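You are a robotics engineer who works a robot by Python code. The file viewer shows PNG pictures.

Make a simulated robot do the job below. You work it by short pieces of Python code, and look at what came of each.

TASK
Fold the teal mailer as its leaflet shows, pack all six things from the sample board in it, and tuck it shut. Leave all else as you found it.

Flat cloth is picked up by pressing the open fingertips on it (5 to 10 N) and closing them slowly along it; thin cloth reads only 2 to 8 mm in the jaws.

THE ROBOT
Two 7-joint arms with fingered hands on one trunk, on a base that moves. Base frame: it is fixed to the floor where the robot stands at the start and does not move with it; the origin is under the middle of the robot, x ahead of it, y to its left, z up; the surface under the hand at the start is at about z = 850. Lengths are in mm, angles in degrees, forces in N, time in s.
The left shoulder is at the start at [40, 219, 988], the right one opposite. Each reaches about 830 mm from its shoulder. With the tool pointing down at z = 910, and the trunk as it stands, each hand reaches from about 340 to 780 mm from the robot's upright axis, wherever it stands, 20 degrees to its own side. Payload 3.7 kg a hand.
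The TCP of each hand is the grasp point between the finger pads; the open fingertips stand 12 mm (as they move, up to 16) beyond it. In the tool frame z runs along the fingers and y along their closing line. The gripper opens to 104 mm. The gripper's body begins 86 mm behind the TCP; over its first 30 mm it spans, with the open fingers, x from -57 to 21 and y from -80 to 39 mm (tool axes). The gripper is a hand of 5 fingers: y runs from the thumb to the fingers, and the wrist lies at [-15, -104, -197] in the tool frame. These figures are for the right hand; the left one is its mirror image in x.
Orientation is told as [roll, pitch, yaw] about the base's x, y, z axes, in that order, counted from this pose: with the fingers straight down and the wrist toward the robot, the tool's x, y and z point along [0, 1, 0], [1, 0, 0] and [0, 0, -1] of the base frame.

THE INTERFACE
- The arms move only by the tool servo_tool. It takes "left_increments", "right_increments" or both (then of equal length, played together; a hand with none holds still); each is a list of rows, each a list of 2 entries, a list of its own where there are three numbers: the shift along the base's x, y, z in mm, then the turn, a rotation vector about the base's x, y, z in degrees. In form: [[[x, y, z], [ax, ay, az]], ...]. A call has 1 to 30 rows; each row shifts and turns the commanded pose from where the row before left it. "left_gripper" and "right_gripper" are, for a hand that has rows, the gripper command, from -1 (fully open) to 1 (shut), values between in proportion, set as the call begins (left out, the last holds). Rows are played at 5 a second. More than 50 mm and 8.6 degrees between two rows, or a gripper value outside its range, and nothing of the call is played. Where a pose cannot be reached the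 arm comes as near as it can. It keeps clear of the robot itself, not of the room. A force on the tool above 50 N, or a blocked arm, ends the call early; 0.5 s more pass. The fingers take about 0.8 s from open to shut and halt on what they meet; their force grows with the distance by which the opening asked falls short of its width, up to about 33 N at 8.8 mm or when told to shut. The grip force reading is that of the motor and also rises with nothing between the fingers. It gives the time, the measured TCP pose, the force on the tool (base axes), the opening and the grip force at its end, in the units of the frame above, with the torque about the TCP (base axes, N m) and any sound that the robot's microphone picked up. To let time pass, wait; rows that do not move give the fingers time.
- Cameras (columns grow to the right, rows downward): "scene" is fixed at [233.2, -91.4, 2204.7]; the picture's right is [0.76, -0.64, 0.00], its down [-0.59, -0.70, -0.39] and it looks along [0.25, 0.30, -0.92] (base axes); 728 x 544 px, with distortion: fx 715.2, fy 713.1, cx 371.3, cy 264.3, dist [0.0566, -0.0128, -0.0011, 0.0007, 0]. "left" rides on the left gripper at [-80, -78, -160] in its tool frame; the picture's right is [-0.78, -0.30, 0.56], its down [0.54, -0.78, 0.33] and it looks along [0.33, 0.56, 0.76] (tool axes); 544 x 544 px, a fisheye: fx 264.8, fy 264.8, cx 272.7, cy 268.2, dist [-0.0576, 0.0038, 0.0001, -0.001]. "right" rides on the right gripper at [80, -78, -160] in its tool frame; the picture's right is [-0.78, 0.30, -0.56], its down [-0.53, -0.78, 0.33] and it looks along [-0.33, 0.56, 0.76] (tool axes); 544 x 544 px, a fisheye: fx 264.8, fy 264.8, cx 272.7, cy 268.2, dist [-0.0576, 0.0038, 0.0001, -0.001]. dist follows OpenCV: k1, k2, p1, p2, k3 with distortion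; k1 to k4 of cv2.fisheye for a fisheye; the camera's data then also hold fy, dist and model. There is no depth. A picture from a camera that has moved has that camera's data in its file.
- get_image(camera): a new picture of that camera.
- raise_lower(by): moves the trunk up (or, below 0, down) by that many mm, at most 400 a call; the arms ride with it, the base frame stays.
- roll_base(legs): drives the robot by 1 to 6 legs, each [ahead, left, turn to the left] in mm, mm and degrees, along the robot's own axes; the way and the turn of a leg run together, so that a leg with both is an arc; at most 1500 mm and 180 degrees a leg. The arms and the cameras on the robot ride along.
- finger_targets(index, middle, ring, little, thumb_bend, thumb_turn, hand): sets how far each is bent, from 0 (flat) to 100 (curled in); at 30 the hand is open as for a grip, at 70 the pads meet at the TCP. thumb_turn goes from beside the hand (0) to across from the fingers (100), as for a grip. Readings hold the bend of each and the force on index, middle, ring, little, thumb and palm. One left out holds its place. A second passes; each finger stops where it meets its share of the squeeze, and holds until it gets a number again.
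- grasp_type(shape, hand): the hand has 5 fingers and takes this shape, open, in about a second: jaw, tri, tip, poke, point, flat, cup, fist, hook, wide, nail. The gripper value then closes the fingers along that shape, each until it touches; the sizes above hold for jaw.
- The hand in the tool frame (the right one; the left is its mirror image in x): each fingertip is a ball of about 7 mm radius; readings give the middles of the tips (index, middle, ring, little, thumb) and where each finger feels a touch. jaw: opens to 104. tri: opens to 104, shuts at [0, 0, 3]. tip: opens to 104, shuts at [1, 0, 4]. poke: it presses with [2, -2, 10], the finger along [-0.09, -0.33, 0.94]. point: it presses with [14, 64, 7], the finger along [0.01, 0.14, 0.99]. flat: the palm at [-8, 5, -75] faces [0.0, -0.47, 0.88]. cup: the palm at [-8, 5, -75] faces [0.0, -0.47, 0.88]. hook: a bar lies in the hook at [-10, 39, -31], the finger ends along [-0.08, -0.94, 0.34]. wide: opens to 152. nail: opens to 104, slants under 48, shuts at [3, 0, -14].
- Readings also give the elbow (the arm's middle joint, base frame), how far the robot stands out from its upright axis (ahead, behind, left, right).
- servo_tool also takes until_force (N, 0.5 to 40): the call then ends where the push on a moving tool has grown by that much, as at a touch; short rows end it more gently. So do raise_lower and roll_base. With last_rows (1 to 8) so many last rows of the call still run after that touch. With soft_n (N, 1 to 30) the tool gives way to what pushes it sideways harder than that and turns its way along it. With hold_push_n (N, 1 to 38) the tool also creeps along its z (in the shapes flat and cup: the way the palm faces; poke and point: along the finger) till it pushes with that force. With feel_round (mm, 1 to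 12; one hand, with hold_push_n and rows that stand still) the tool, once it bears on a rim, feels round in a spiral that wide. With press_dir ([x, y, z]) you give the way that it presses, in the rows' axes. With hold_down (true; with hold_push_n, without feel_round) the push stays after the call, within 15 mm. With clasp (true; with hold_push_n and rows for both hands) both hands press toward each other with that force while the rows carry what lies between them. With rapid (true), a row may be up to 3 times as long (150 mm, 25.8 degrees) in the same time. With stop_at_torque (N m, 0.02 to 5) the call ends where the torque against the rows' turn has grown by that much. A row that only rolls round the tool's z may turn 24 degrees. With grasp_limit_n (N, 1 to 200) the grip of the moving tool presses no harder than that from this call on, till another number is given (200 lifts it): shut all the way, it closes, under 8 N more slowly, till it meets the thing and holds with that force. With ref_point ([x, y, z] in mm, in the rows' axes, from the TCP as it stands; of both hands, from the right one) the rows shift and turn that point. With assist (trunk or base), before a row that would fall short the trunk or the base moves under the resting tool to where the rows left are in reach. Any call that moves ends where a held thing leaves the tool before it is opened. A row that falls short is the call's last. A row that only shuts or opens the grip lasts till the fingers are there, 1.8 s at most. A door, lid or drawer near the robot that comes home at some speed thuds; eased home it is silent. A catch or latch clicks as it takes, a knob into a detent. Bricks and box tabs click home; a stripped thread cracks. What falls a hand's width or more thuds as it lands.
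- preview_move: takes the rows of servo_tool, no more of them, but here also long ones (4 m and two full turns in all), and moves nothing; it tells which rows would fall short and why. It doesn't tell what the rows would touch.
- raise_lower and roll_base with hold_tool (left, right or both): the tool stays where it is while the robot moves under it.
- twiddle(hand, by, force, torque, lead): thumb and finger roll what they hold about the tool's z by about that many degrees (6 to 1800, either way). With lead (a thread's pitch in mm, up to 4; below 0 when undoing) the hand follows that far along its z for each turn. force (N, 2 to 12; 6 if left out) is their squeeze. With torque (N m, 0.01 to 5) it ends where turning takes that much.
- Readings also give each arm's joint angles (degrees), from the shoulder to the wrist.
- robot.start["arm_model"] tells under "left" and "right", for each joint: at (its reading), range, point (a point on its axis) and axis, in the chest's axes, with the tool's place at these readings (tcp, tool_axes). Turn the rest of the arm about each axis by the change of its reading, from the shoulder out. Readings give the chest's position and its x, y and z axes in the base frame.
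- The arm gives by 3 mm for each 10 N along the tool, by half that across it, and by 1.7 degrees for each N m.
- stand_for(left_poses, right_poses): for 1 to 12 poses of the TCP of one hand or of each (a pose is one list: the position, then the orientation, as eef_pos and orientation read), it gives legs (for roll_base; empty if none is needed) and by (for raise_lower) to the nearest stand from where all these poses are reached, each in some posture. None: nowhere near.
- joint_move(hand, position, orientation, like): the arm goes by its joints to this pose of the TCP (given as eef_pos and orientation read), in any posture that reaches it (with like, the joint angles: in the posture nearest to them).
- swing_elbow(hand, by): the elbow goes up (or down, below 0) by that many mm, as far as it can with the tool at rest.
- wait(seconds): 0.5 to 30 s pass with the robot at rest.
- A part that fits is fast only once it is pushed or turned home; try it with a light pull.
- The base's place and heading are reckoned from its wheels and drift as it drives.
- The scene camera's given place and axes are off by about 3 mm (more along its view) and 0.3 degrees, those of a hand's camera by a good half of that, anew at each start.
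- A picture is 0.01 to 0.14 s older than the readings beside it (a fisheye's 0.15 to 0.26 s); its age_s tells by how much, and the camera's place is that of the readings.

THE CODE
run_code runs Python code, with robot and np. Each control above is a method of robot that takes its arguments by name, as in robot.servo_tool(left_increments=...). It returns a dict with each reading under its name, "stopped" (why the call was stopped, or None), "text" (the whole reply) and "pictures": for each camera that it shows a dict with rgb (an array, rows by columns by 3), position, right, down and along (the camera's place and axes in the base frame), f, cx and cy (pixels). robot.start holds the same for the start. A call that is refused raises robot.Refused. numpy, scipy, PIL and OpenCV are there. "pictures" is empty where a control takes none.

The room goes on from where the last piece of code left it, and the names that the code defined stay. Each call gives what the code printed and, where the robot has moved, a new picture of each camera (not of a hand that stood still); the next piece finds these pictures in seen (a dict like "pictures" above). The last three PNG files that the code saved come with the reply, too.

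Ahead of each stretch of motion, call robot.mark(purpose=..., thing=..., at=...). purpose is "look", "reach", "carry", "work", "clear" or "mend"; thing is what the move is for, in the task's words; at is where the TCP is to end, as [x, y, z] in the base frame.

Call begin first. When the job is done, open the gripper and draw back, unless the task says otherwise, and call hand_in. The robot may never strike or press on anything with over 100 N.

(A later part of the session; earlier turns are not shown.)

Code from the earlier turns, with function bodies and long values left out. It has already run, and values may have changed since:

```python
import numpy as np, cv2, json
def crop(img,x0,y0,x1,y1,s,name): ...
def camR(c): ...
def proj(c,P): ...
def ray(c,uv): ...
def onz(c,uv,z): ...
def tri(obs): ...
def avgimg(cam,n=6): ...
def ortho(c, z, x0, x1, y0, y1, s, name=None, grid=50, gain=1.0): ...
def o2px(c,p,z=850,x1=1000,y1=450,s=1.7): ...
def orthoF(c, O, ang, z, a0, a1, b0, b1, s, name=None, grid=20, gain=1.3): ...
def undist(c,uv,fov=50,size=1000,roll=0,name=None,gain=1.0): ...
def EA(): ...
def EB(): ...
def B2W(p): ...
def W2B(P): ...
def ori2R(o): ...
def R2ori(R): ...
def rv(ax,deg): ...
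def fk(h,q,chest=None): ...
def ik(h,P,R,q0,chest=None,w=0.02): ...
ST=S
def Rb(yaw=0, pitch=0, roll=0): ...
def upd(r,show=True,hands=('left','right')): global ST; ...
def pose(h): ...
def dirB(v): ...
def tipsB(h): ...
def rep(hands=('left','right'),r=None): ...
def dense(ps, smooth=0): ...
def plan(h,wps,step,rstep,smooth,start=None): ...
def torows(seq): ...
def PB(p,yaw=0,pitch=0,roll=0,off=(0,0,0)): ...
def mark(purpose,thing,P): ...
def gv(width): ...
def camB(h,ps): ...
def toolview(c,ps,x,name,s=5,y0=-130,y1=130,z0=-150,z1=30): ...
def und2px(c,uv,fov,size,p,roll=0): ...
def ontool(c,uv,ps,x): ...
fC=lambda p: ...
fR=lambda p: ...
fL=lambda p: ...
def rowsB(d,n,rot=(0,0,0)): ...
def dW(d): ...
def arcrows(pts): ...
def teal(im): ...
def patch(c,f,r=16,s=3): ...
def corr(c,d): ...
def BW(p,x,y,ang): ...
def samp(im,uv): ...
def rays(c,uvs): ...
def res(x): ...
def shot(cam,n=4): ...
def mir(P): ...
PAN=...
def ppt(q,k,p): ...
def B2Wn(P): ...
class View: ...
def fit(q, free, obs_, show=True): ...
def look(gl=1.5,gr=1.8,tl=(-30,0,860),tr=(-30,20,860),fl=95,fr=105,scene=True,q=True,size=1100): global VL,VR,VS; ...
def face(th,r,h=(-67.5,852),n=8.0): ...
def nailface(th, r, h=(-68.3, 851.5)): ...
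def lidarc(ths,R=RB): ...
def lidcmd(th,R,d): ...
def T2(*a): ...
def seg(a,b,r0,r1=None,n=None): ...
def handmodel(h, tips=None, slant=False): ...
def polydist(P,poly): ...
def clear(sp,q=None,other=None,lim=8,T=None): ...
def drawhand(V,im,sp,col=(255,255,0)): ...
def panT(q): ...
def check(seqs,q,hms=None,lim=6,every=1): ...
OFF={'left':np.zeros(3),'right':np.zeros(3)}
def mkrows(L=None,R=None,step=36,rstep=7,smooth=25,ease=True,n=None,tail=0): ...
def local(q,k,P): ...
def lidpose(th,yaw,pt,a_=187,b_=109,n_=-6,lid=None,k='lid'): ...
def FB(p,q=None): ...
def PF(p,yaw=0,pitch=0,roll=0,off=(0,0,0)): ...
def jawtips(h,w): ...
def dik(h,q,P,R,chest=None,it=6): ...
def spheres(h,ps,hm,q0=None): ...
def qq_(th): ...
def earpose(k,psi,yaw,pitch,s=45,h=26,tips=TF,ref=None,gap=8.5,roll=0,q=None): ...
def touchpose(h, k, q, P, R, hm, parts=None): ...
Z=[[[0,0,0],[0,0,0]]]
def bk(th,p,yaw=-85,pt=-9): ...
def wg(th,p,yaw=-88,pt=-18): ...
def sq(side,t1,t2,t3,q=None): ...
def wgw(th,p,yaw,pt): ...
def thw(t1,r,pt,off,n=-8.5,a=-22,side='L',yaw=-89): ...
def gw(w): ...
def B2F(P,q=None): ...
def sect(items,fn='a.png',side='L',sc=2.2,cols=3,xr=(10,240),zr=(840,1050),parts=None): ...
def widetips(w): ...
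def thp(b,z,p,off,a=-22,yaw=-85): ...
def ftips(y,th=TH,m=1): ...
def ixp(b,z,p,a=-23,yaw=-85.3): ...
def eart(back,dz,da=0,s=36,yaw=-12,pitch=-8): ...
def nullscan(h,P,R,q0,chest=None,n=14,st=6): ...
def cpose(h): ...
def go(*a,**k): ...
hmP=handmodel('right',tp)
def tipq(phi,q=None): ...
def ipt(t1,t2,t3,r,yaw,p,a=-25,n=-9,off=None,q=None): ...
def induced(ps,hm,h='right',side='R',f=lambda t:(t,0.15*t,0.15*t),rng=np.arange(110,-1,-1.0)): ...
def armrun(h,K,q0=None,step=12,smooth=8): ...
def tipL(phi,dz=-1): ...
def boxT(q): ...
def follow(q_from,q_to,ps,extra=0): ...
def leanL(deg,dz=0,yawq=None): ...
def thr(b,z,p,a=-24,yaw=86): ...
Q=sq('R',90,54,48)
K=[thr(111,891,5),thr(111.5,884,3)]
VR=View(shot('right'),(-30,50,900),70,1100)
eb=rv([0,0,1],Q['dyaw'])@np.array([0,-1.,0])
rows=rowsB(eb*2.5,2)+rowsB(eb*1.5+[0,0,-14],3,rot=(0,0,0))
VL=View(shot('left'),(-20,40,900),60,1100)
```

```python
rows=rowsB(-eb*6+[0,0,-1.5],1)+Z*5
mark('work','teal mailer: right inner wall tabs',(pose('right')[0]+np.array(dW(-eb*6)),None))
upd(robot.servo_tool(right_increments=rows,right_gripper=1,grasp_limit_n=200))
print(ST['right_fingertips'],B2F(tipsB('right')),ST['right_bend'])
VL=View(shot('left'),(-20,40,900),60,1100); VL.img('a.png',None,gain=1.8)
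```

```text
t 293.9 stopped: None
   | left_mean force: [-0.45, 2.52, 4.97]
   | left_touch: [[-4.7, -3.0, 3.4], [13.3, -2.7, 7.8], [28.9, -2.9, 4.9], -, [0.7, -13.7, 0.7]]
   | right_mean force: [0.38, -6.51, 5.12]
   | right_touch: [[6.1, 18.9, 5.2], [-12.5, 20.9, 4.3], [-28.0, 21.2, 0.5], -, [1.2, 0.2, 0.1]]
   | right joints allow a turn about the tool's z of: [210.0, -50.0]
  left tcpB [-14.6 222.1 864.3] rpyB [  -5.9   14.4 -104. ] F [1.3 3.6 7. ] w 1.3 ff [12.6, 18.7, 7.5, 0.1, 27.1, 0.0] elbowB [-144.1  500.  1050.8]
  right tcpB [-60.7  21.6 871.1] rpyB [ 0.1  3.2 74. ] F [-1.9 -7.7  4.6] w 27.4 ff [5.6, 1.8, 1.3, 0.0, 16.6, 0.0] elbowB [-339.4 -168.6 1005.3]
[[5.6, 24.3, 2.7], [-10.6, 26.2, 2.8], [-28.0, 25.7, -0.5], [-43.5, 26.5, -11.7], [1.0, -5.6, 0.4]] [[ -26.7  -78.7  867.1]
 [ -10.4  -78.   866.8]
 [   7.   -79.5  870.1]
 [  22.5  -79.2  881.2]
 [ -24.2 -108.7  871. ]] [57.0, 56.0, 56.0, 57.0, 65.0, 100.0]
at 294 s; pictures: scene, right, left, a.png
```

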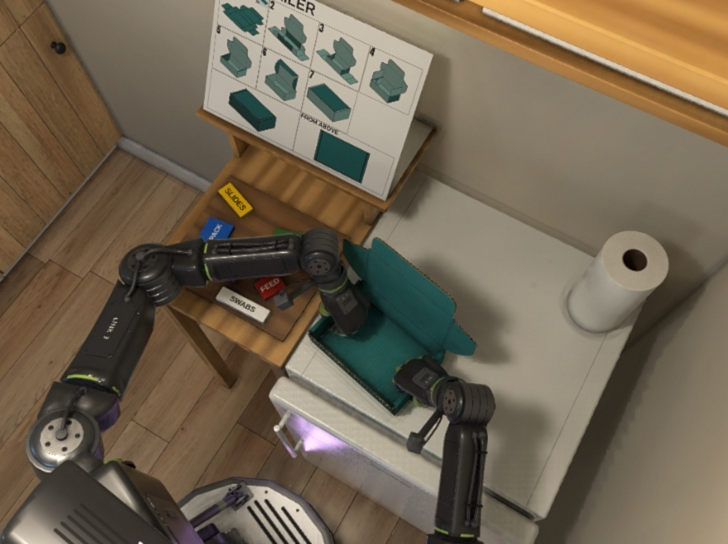

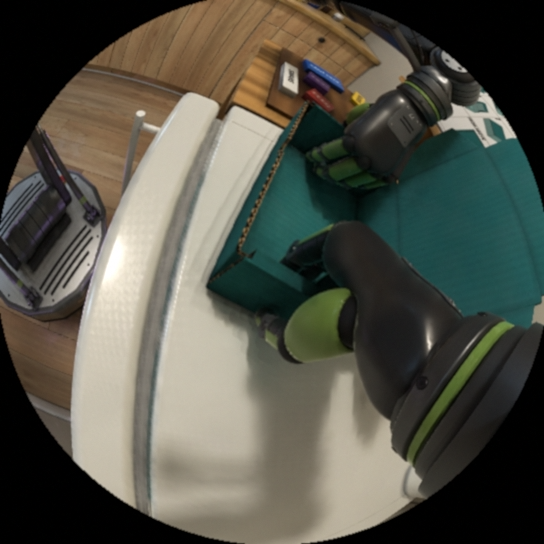

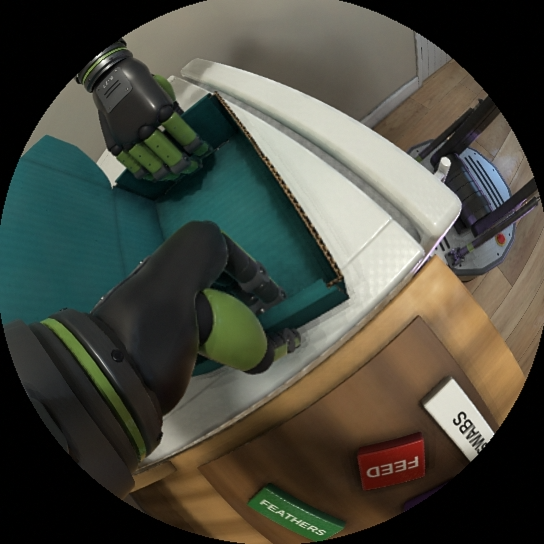

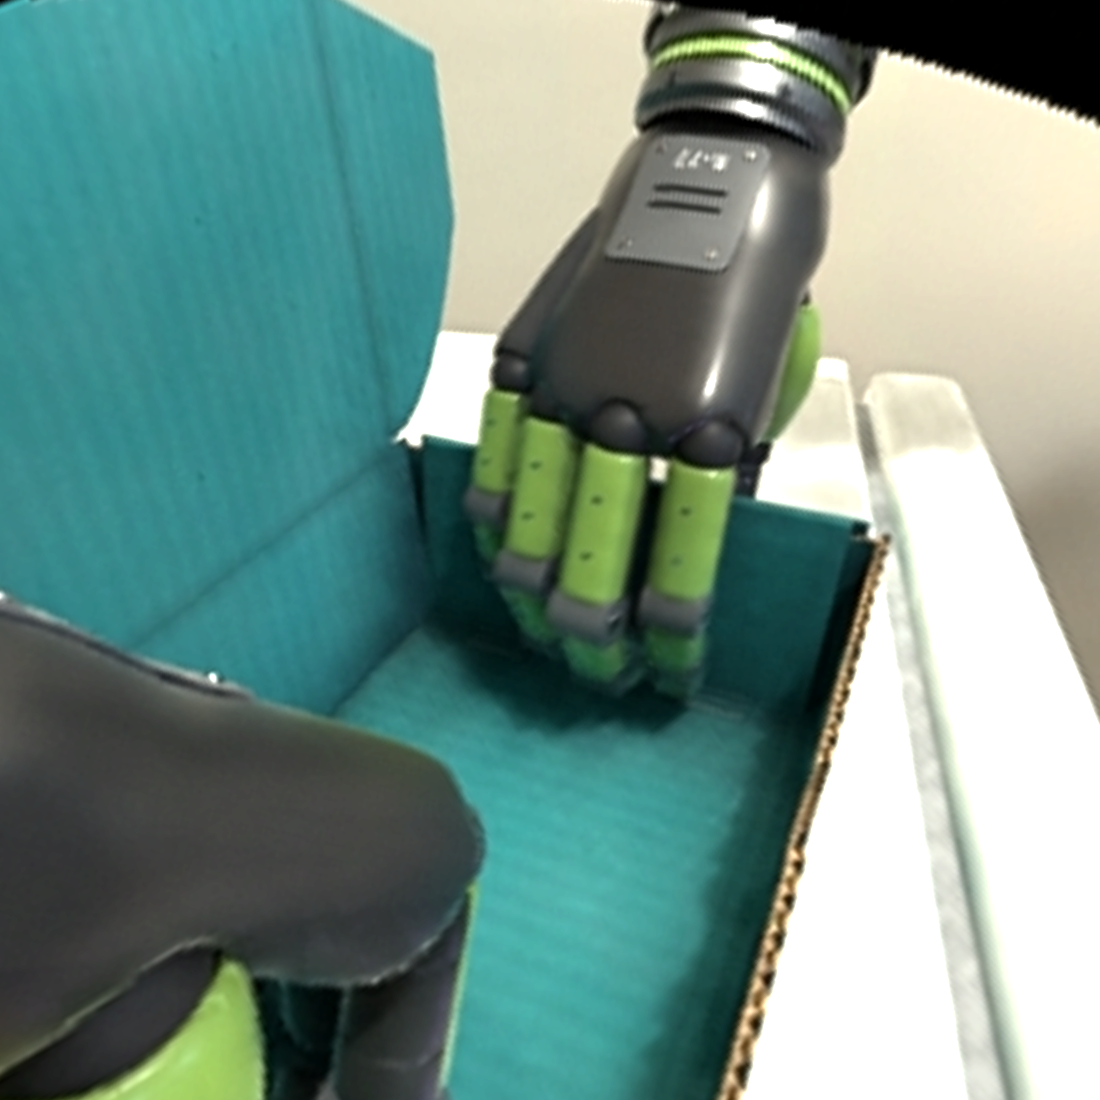

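```python
rows=rowsB(eb*4.5+[0,0,0.5],2)+Z*5
upd(robot.servo_tool(right_increments=rows))
print(ST['right_fingertips'],B2F(tipsB('right')),ST['right_bend'],ST['right_grip_force'])
VL=View(shot('left'),(-35,25,880),40,1100); VL.img('a.png',None,gain=2.2)
```

```text
t 296.0 stopped: None
   | left_mean force: [-0.95, 7.01, 6.83]
   | left_touch: [[-4.0, -3.1, 4.9], [13.2, -2.2, 8.0], [28.7, -2.4, 5.1], -, [-0.2, -13.9, 1.3]]
   | right_mean force: [1.44, -6.12, 1.96]
   | right_touch: [[5.3, 15.5, 3.0], [-10.7, 15.3, 2.1], [-28.2, 16.4, -0.3], -, [1.2, 5.8, -1.2]]
   | right joints allow a turn about the tool's z of: [210.0, -50.0]
  left tcpB [-15.2 223.6 863.9] rpyB [  -5.9   14.5 -103.9] F [1.5 7.2 6.5] w 1.2 ff [13.5, 15.7, 7.6, 0.0, 28.6, 0.0] elbowB [-142.8  499.3 1051.9]
  right tcpB [-61.8  17.1 870.4] rpyB [ 0.1  3.2 74.2] F [-0.5 -6.2  2.2] w 18.2 ff [11.1, 4.6, 4.4, 0.1, 26.2, 0.1] elbowB [-343.1 -170.1 1002. ]
[[5.0, 19.2, 3.1], [-11.1, 20.5, 3.5], [-27.1, 22.1, 0.3], [-43.0, 23.4, -12.0], [1.1, 0.6, -1.3]] [[ -26.6  -88.5  866.2]
 [ -10.5  -88.3  865.7]
 [   5.6  -87.6  868.8]
 [  21.6  -86.7  881. ]
 [ -23.9 -107.   871.7]] [62.0, 60.0, 59.0, 59.0, 75.0, 100.0] 33.5
at 296 s; pictures: scene, a.png
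```

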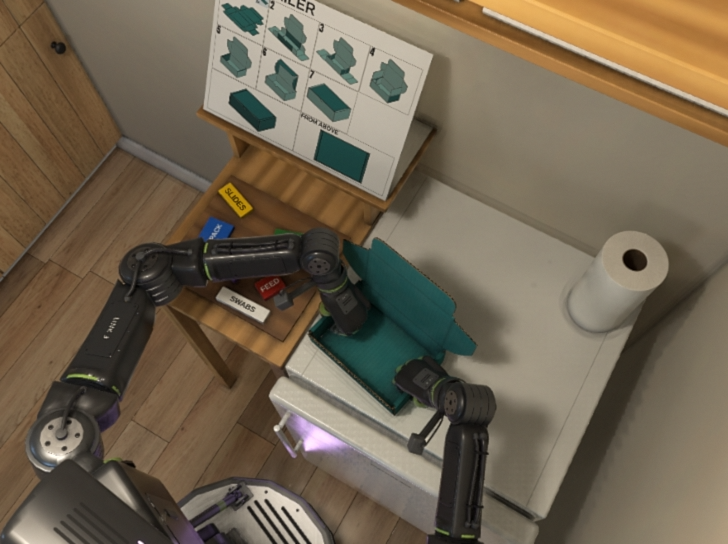

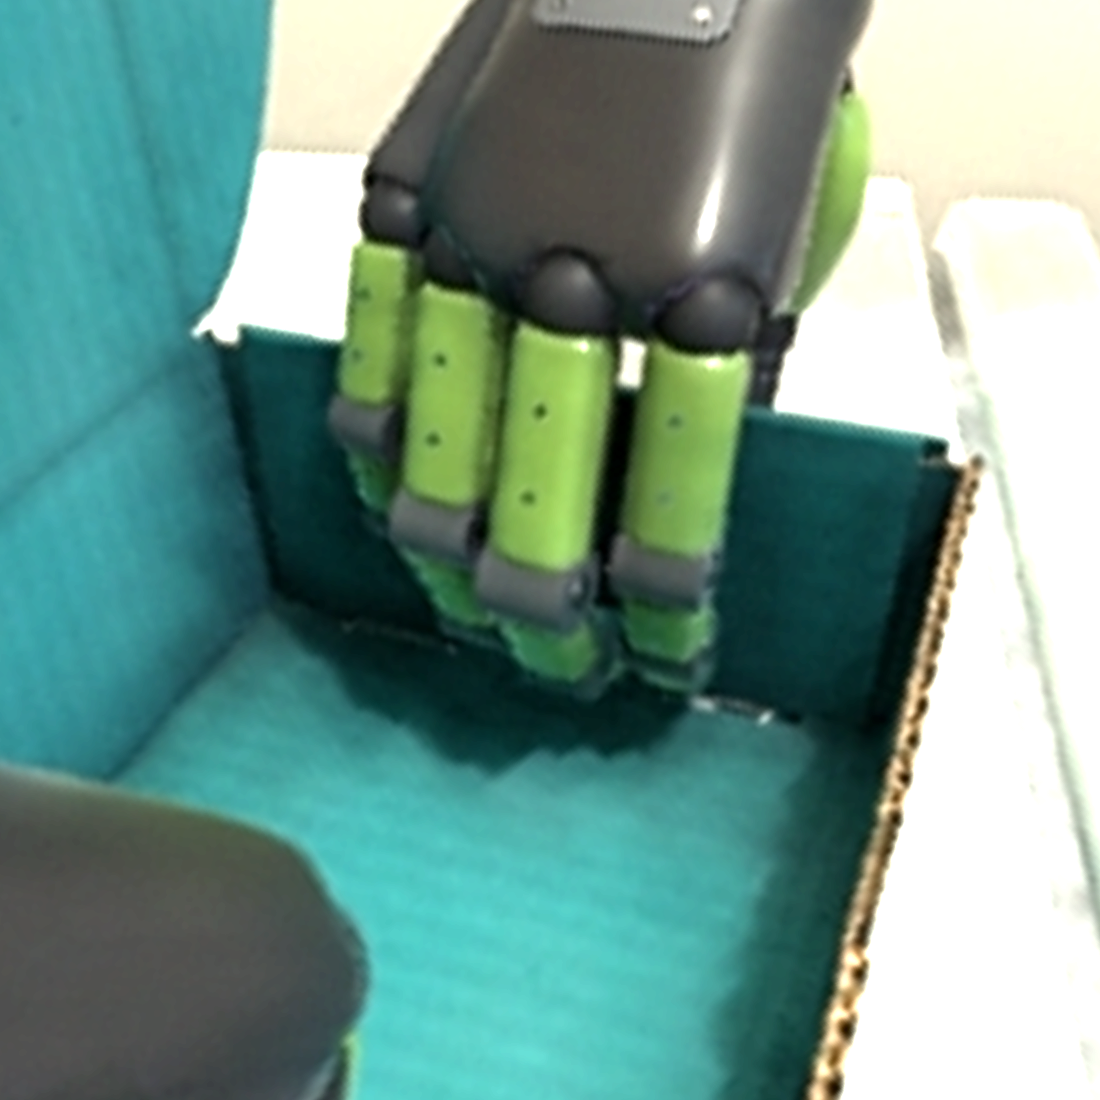

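```python
Q=sq('R',90,80,100); Q['db']+=4.5
print(B2F(tipsB('right')))
OFF['left']=np.array(dW((0,-1,-2.5)))
PLb=B2F(W2B(pose('left')[0]))
K=[PF(PLb+[0,-3,18],-92,10),PF(PLb+[-2,-4,72],-88,4),PF((-60,40,955),-58,0),PF((-112,-40,945),-24,0)]
s=go(L=K,preview=True,smooth=12); check(s,Q,hms={'left':handmodel('left',jawtips('left',34))},lim=3)
PTL=np.array([-14,62.5,-0.5]); hmPL={k:v*np.array([-1,1,1,1]) for k,v in hmP.items()}
kp=PF((-58,-97.5,927),-20,2,off=PTL); print(B2F(W2B(kp[0])))
spR=spheres('right',pose('right'),handmodel('right'),np.array(ST['right_joint angles'],float))
o=armrun('left',K+[kp]); print(o[-1].round()); print(clear(spheres('left',kp,hmPL,o[-1,6:13].copy()),None,spR,12))
```

```text
[[ -25.7  -92.9  866.2]
 [  -9.5  -92.7  865.7]
 [   6.6  -92.   868.8]
 [  22.6  -91.1  881. ]
 [ -23.  -111.5  871.7]]
13 rows; every row is in reach
1 left indextip/floor:2 middletip/floor:0
[-111.9  -63.   928.7]
[-127.  421. 1064. -214.  148. 1129.   78.   25.  -76.  119.   50.  -95.   74.    0.]
index/other index:16 index/other palm:7 indextip/other index:18 indextip/other palm:13
at 296 s; pictures: scene
```

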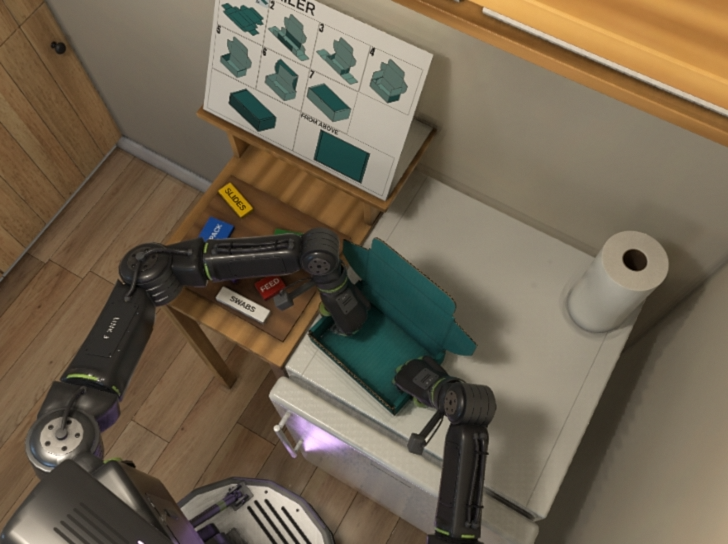

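```python
rows,seqs=mkrows(L=K,smooth=12)
mark('reach','teal mailer: right side wall top',kp)
upd(robot.servo_tool(left_increments=Z+rows['left_increments'],left_gripper=gw(34),grasp_limit_n=200)); OFF['left']=np.zeros(3)
upd(robot.grasp_type(shape='point',hand='left'),show=False)
print(ST['left_fingertips'],B2F(tipsB('left')[0]),B2F(tipsB('right')))
look(tl=(-40,50,890),tr=(-30,100,890),fl=80,fr=90,scene=False)
```

```text
t 300.8 stopped: stopped in row 14 (left hand): the force on the tool passed its limit at 52 N (the readings are from after the stop); the commanded pose is now the measured one
   | left_touch: [-, -, -, -, [-3.4, -34.9, 3.7]]
   | right_touch: [[3.0, -2.0, -1.5], [-13.4, 12.0, 6.8], [-29.0, 22.2, 1.8], [-40.4, 27.8, -11.8], [-2.8, -18.3, -32.8]]
   | left joints allow a turn about the tool's z of: [210.0, -150.0]
   | stops so far: 1, the hardest at 52 N
   | stopped in row 14 (left hand): the force on the tool passed its limit at 52 N (the readings are from after the stop); the commanded pose is now the measured one
  left tcpB [-113.5  147.2  949.4] rpyB [  0.5   3.5 -47.4] F [-8.5 28.3  6.4] w 37.8 ff [0.0, 0.0, 0.1, 0.1, 29.8, 0.0] elbowB [-139.2  509.3 1081. ]
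  right tcpB [-57.   -8.4 870.5] rpyB [ 1.2  1.5 75.4] F [  6.2 -24.8   1.8] w 14.6 ff [0.7, 3.7, 9.0, 6.7, 45.6, 0.0] elbowB [-344.1 -176.7 1006.4]
[[-14.5, 62.4, -0.5], [9.5, -8.0, -52.4], [25.4, -9.4, -58.1], [38.6, -10.7, -59.6], [-19.1, 32.3, -26.3]] [-55.3 -51.7 947.7] [[ -20.3 -113.9  870.7]
 [  -4.  -108.1  867.9]
 [  12.7 -102.3  870.2]
 [  26.1  -97.1  882.2]
 [  -2.2 -126.9  872.3]]
at 302 s; hardest force stop 52 N; pictures: scene, right, left, a.png, b.png
```

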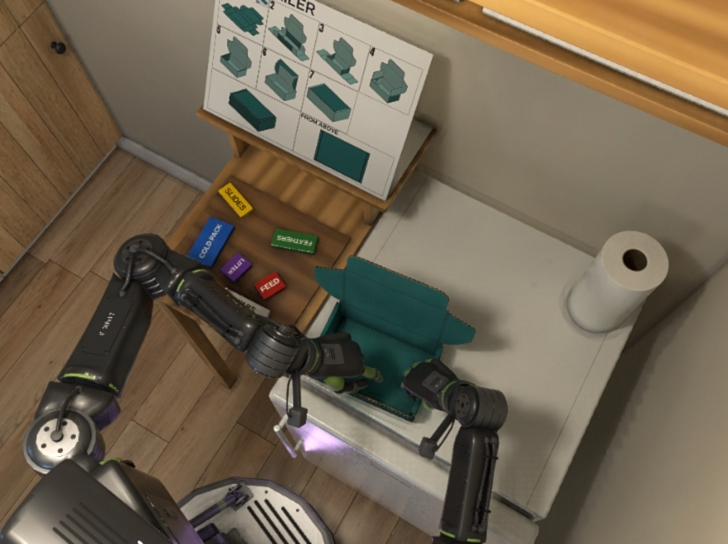

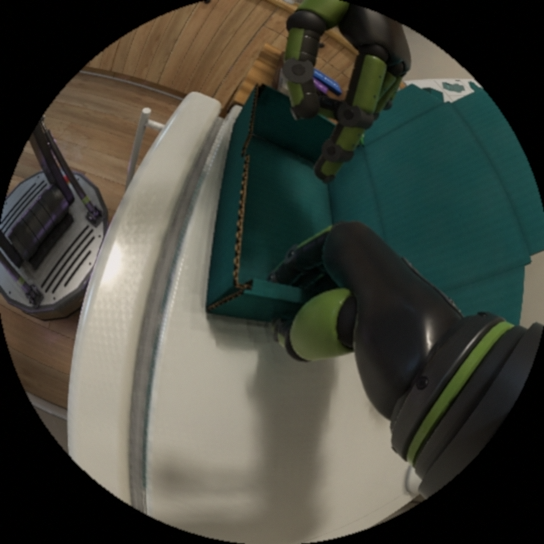

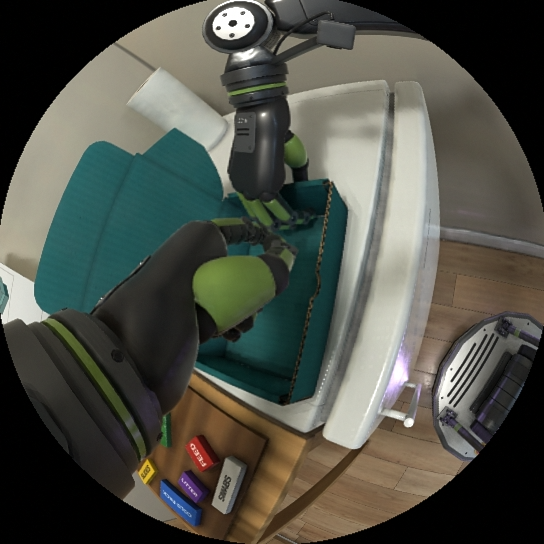

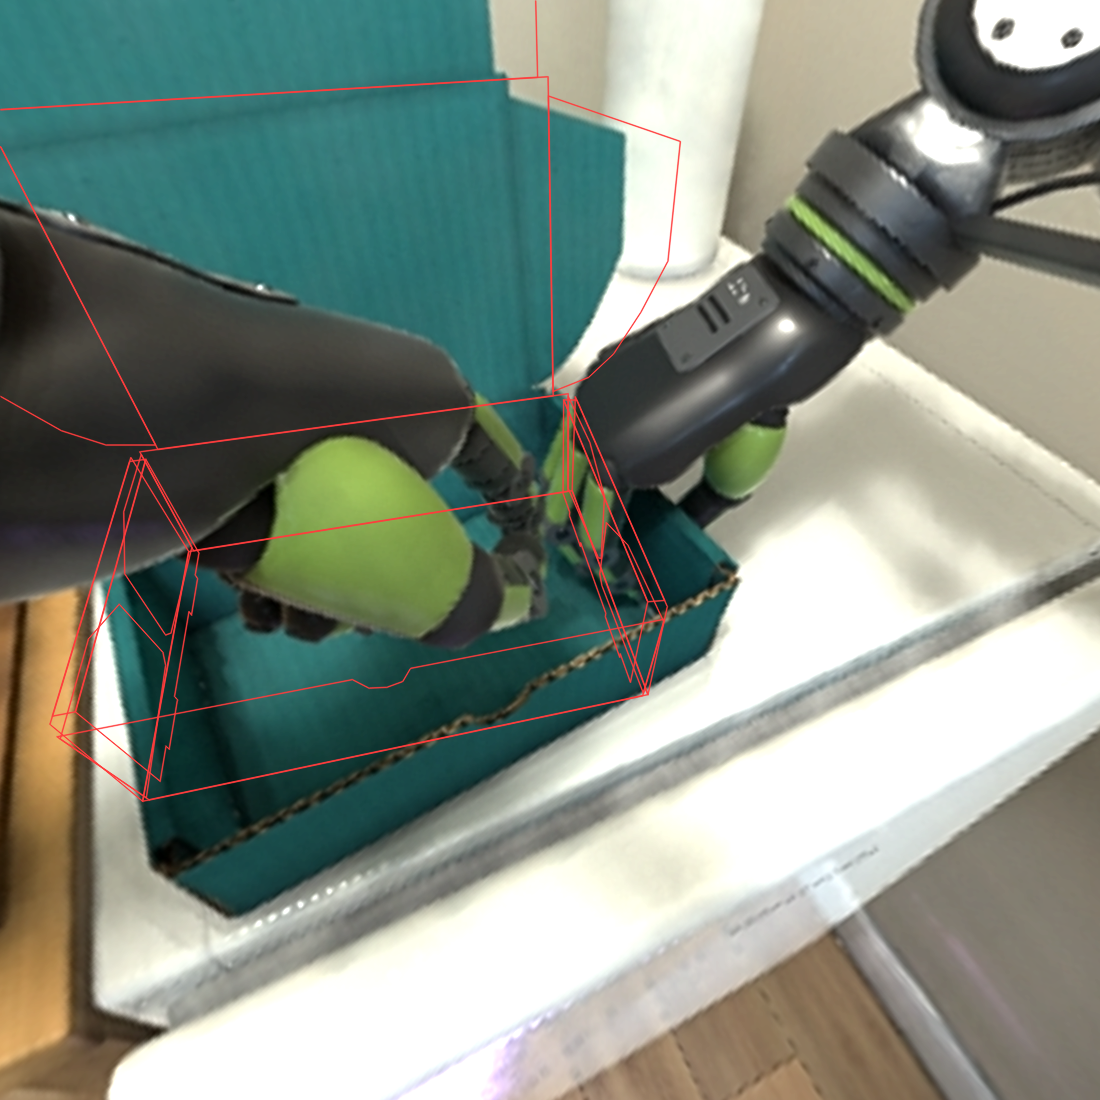

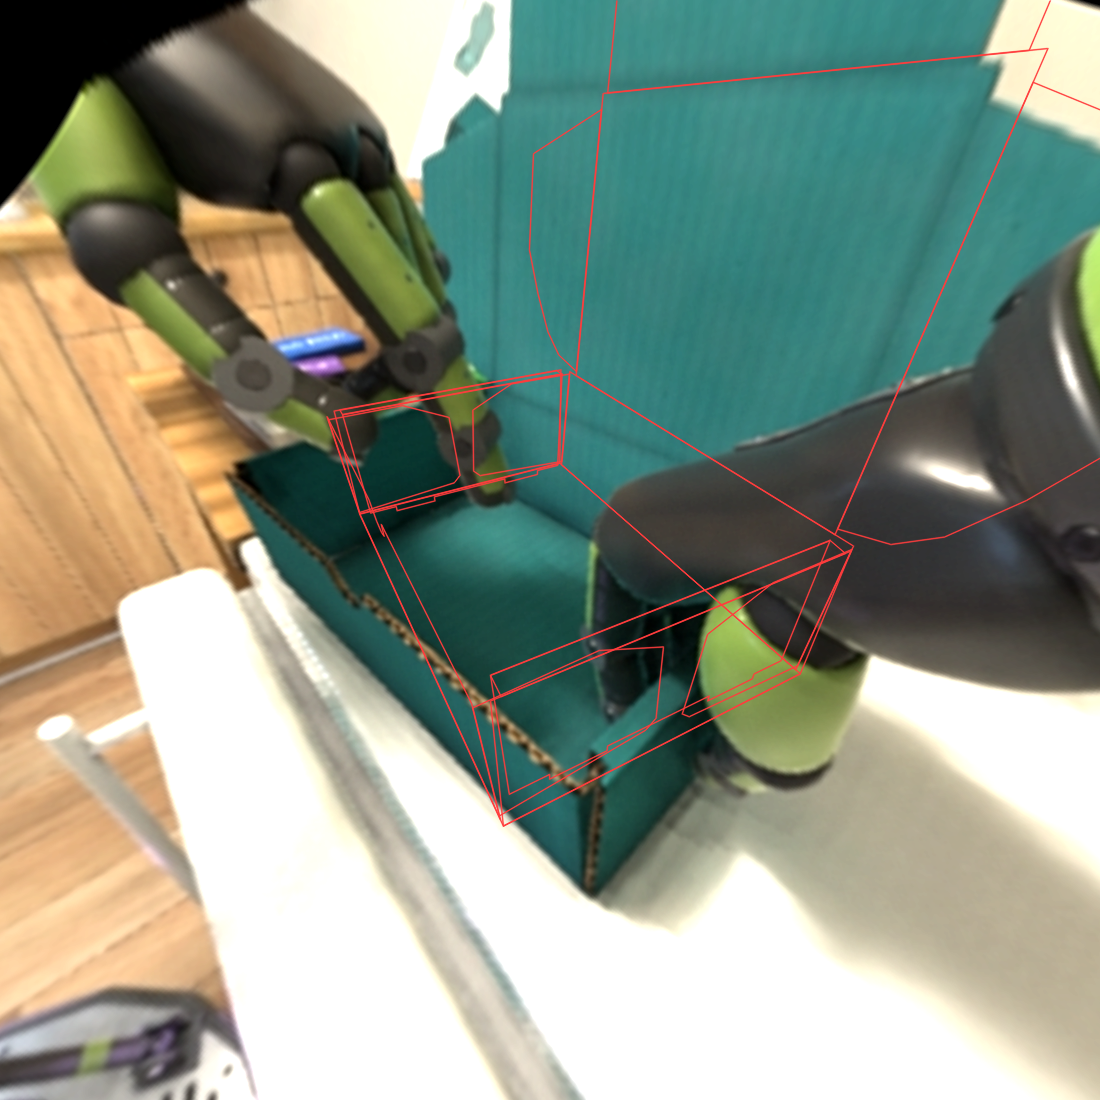

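```python
rep()
print(PAN)
look(tl=(-40,70,890),tr=(-30,100,890),fl=80,fr=90,q=False,scene=False)
VS=View(shot('scene'),(20,110,880),20,1100); VS.img('c.png',None,gain=1.4)
```

```text
t 302.4 stopped: None
   | right_touch: [[4.4, 8.1, 0.1], [-12.0, 13.6, 2.9], [-29.3, 21.3, 0.3], [-49.1, 26.7, -46.4], [-11.9, 3.5, -1.5]]
   | stops so far: 1, the hardest at 52 N
  left tcpB [-113.9  138.6  949.7] rpyB [  0.4   2.2 -46.8] F [ 0.1  0.1 -0.4] w 0.2 ff [0.0, 0.0, 0.0, 0.0, 0.1, 0.0] elbowB [-136.8  501.  1081.2]
  right tcpB [-58.7   2.1 871.5] rpyB [ 0.5  2.5 74.6] F [0.  0.1 2.5] w 13.2 ff [15.5, 5.1, 3.4, 1.3, 24.7, 0.1] elbowB [-343.1 -174.8 1006.6]
{'floor': (None, None, None, [(-69, -106.5), (-69, 106.5), (69, 106.5), (69, -106.5)]), 'front': ('floor', (-69, 0), (0, 1), [(-69, -104), (-69, 104), (-133.3, 104), (-133.3, 10), (-125, 6), (-123, 0), (-125, -6), (-133.3, -10), (-133.3, -104)]), 'back': ('floor', (69, 0), (0, -1), [(69, -104), (69, 104), (133.5, 104), (133.5, -104)]), 'lid': ('back', (133.5, 0), (0, -1), [(133.5, -96), (133.5, 96), (268.5, 96), (268.5, -96)]), 'tuck': ('lid', (268.5, 0), (0, -1), [(268.5, -92), (268.5, 92), (308, 92), (322, 86), (328, 72), (328, -72), (322, -86), (308, -92)]), 'efL': ('front', (0, 104), (1, 0), [(-71.5, 104), (-71.5, 164.5), (-75.5, 169), (-115, 169), (-129, 144), (-131.5, 104)]), 'ebL': ('back', (0, 104), (1, 0), [(71.5, 104), (71.5, 164.5), (75.5, 169), (116, 169), (129.5, 144), (132, 104)]), 'sideL': ('floor', (0, 106.5), (1, 0), [(-69, 106.5), (-69, 172), (69, 172), (69, 106.5)]), 'ridgeL': ('sideL', (0, 172), (1, 0), [(-66, 172), (-66, 179), (66, 179), (66, 172)]), 'inL': ('ridgeL', (0, 179), (1, 0), [(-66, 179), (-63.5, 241.5), (-48, 241.5), (-48, 244.5), (-24, 244.5), (-24, 241.5), (24, 241.5), (24, 244.5), (48, 244.5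), (48, 241.5), (63.5, 241.5), (66, 179)]), 'wingL': ('lid', (0, 96), (1, 0), [(136, 96), (141, 115), (152, 128), (172, 141), (195, 152.5), (243.5, 152.5), (262.5, 96)]), 'efR': ('front', (0, -104), (-1, 0), [(-71.5, -104), (-71.5, -164.5), (-75.5, -169), (-115, -169), (-129, -144), (-131.5, -104)]), 'ebR': ('back', (0, -104), (-1, 0), [(71.5, -104), (71.5, -164.5), (75.5, -169), (116, -169), (129.5, -144), (132, -104)]), 'sideR': ('floor', (0, -106.5), (-1, 0), [(-69, -106.5), (-69, -172), (69, -172), (69, -106.5)]), 'ridgeR': ('sideR', (0, -172), (-1, 0), [(-66, -172), (-66, -179), (66, -179), (66, -172)]), 'inR': ('ridgeR', (0, -179), (-1, 0), [(-66, -179), (-63.5, -241.5), (-48, -241.5), (-48, -244.5), (-24, -244.5), (-24, -241.5), (24, -241.5), (24, -244.5), (48, -244.5), (48, -241.5), (63.5, -241.5), (66, -179)]), 'wingR': ('lid', (0, -96), (-1, 0), [(136, -96), (141, -115), (152, -128), (172, -141), (195, -152.5), (243.5, -152.5), (262.5, -96)])}
at 302 s; pictures: a.png, b.png, c.png
```

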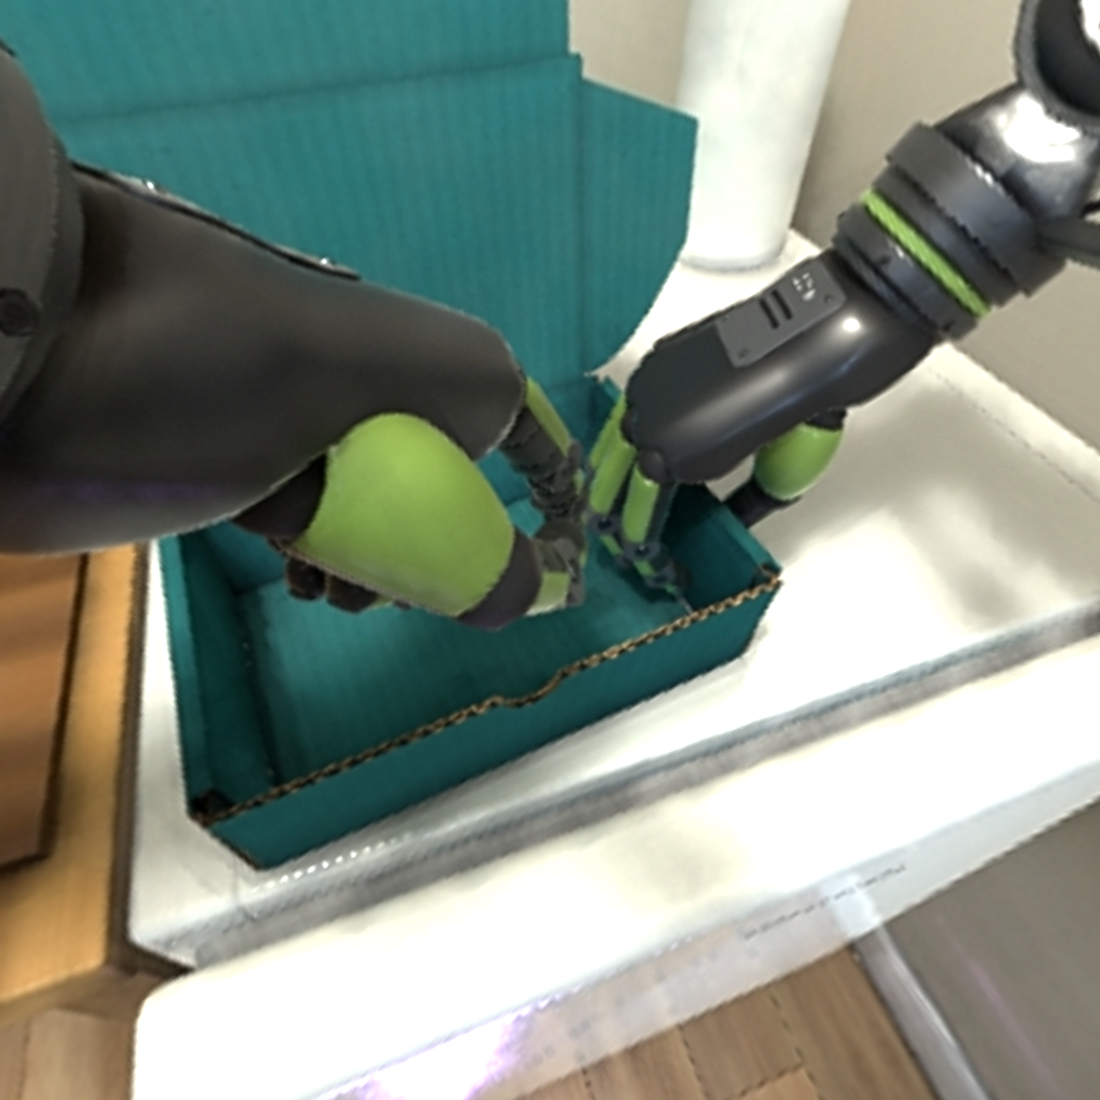

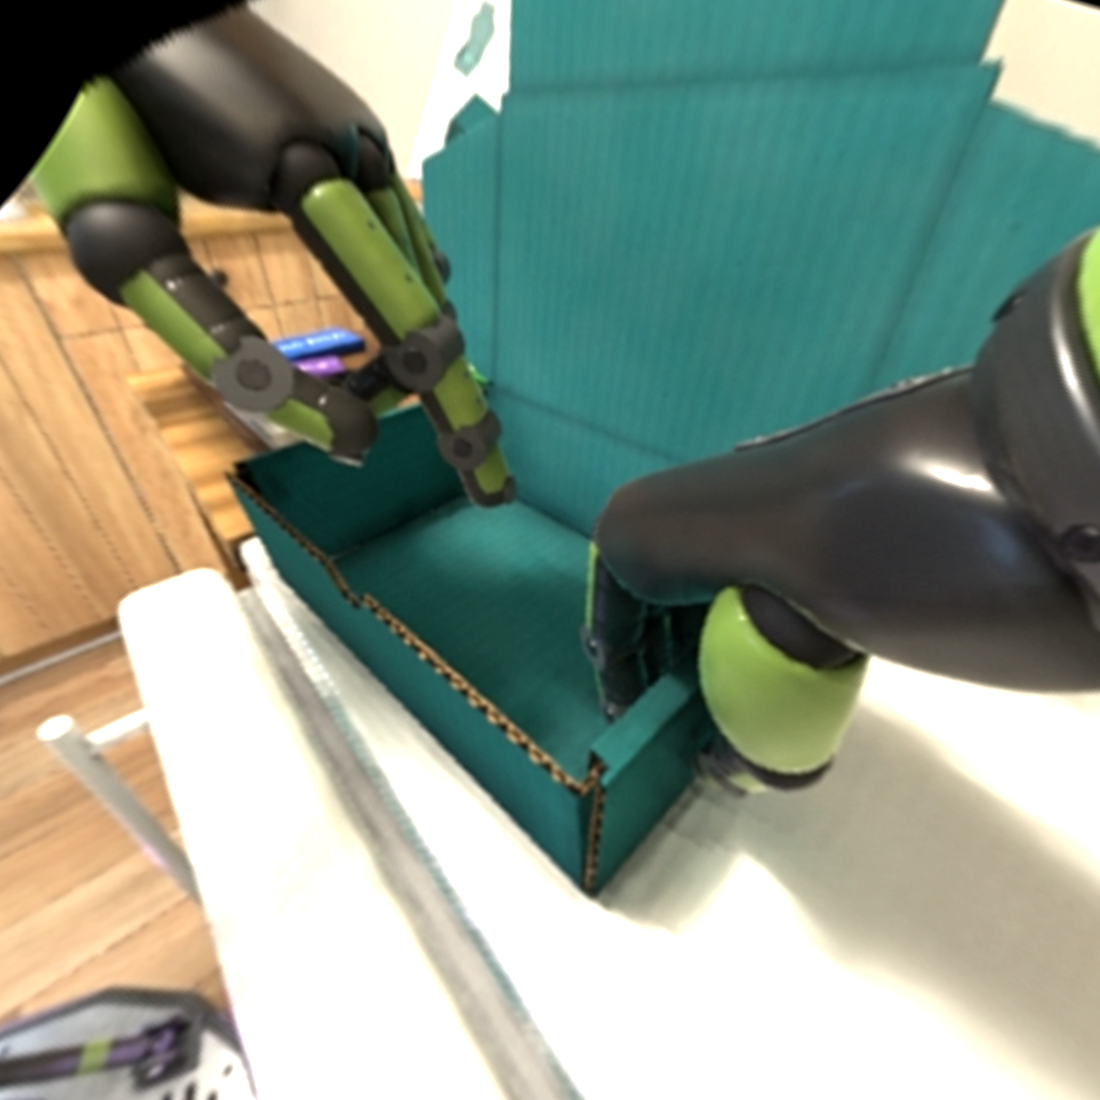

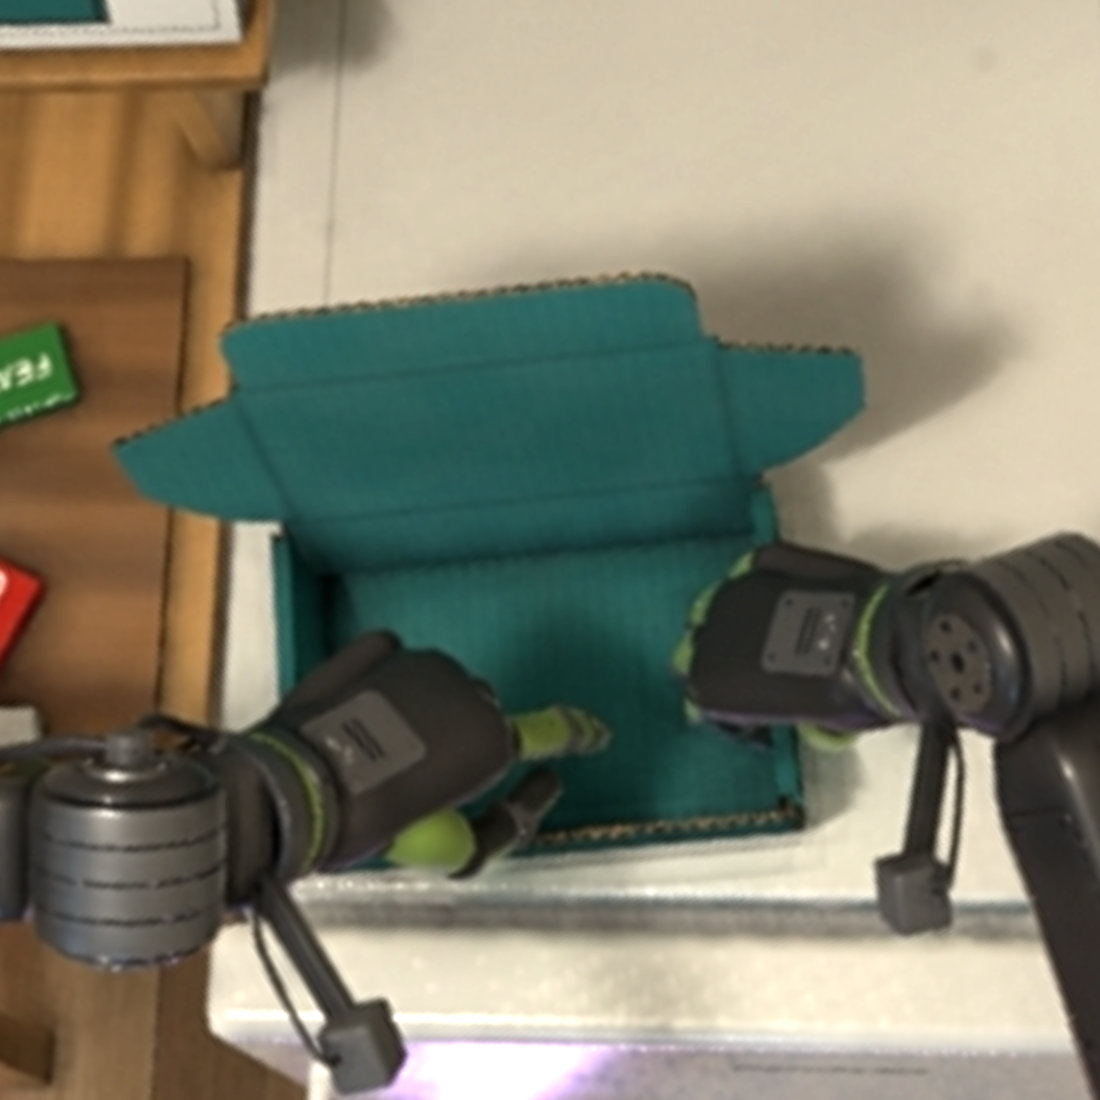

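```python
obs=[(VL,(200,818),'front',(-133.3,104)),(VL,(779,578),'front',(-133.3,-104)),(VL,(522,703),'front',(-123,0)),(VL,(262,868),'floor',(-70,107.5,-1.5)),
(VL,(581,55),'lid',(268.5,-96)),(VL,(697,120),'wingR',(243.5,-152.5)),(VL,(590,375),'back',(133.5,-104)),
(VR,(230,474),'front',(-133.3,104)),(VR,(585,788),'front',(-133.3,-104)),(VR,(358,603),'front',(-123,0)),(VR,(592,893),'floor',(-70,-107.5,-1.5)),(VR,(999,62),'lid',(268.5,-96)),(VR,(503,95),'lid',(268.5,96)),(VR,(423,160),'wingL',(243.5,152.5))]
Q0=dict(Q); Q0.update(dyaw=5,da=-40,db=110)
Q1=fit(Q0,['da','db','dyaw','front','back','lid','wingL','wingR'],obs)
Q2=fit(Q0,['da','db','dyaw','front','back','lid','wingL','wingR','dz','pitch','roll'],obs)
Q=Q1
VL.img('a.png',Q,gain=1.5);VR.img('b.png',Q,gain=1.8);VS.img('c.png',Q,gain=1.4)
print(B2F(tipsB('right')[0]) if True else 0)
for t in tipsB('right'): print(B2F(t))
for t in tipsB('left'): print(B2F(t))
```

```text
{'da': np.float64(-39.0), 'db': np.float64(111.7), 'dyaw': np.float64(5.6), 'front': np.float64(84.1), 'back': np.float64(82.7), 'lid': np.float64(3.0), 'wingL': np.float64(6.4), 'wingR': np.float64(3.6)} res [ 0.4 -2.7 -0.5  1.7 -1.9 -3.9 -0.3 -1.4 -1.   1.3 -0.9 -1.3 -0.8 -0.8 -0.2 -0.7 -1.1 -2.6  0.4 -0.8 -1.2  1.3  0.4 -1.4  0.5 -0.7  0.9 -0.7]
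{'da': np.float64(-38.7), 'db': np.float64(112.5), 'dyaw': np.float64(5.7), 'front': np.float64(83.9), 'back': np.float64(83.5), 'lid': np.float64(2.2), 'wingL': np.float64(5.6), 'wingR': np.float64(2.5), 'dz': np.float64(-0.9), 'pitch': np.float64(0.1), 'roll': np.float64(0.4)} res [ 0.4 -2.6 -0.5  2.7 -1.9 -3.5 -0.4 -0.9  0.1  1.7 -0.2 -0.3 -0.1  0.1 -0.2 -0.7 -1.3 -1.9  0.3 -0.2 -0.9  1.  -0.9 -0.4  0.2 -0.8  1.  -0.8]
[-30.7 -94.1 870.7]
[-30.7 -94.1 870.7]
[-13.5 -93.4 867.9]
[  4.2 -93.  870.2]
[ 18.6 -92.1 882.2]
[ -17.4 -112.   872.3]
[-45.4 -24.2 947.7]
[ -68.3   44.4 1002.4]
[ -56.5   55.  1008.3]
[ -46.8   64.  1009.9]
[-66.9  -4.1 974.6]
at 302 s; pictures: a.png, b.png, c.png
```

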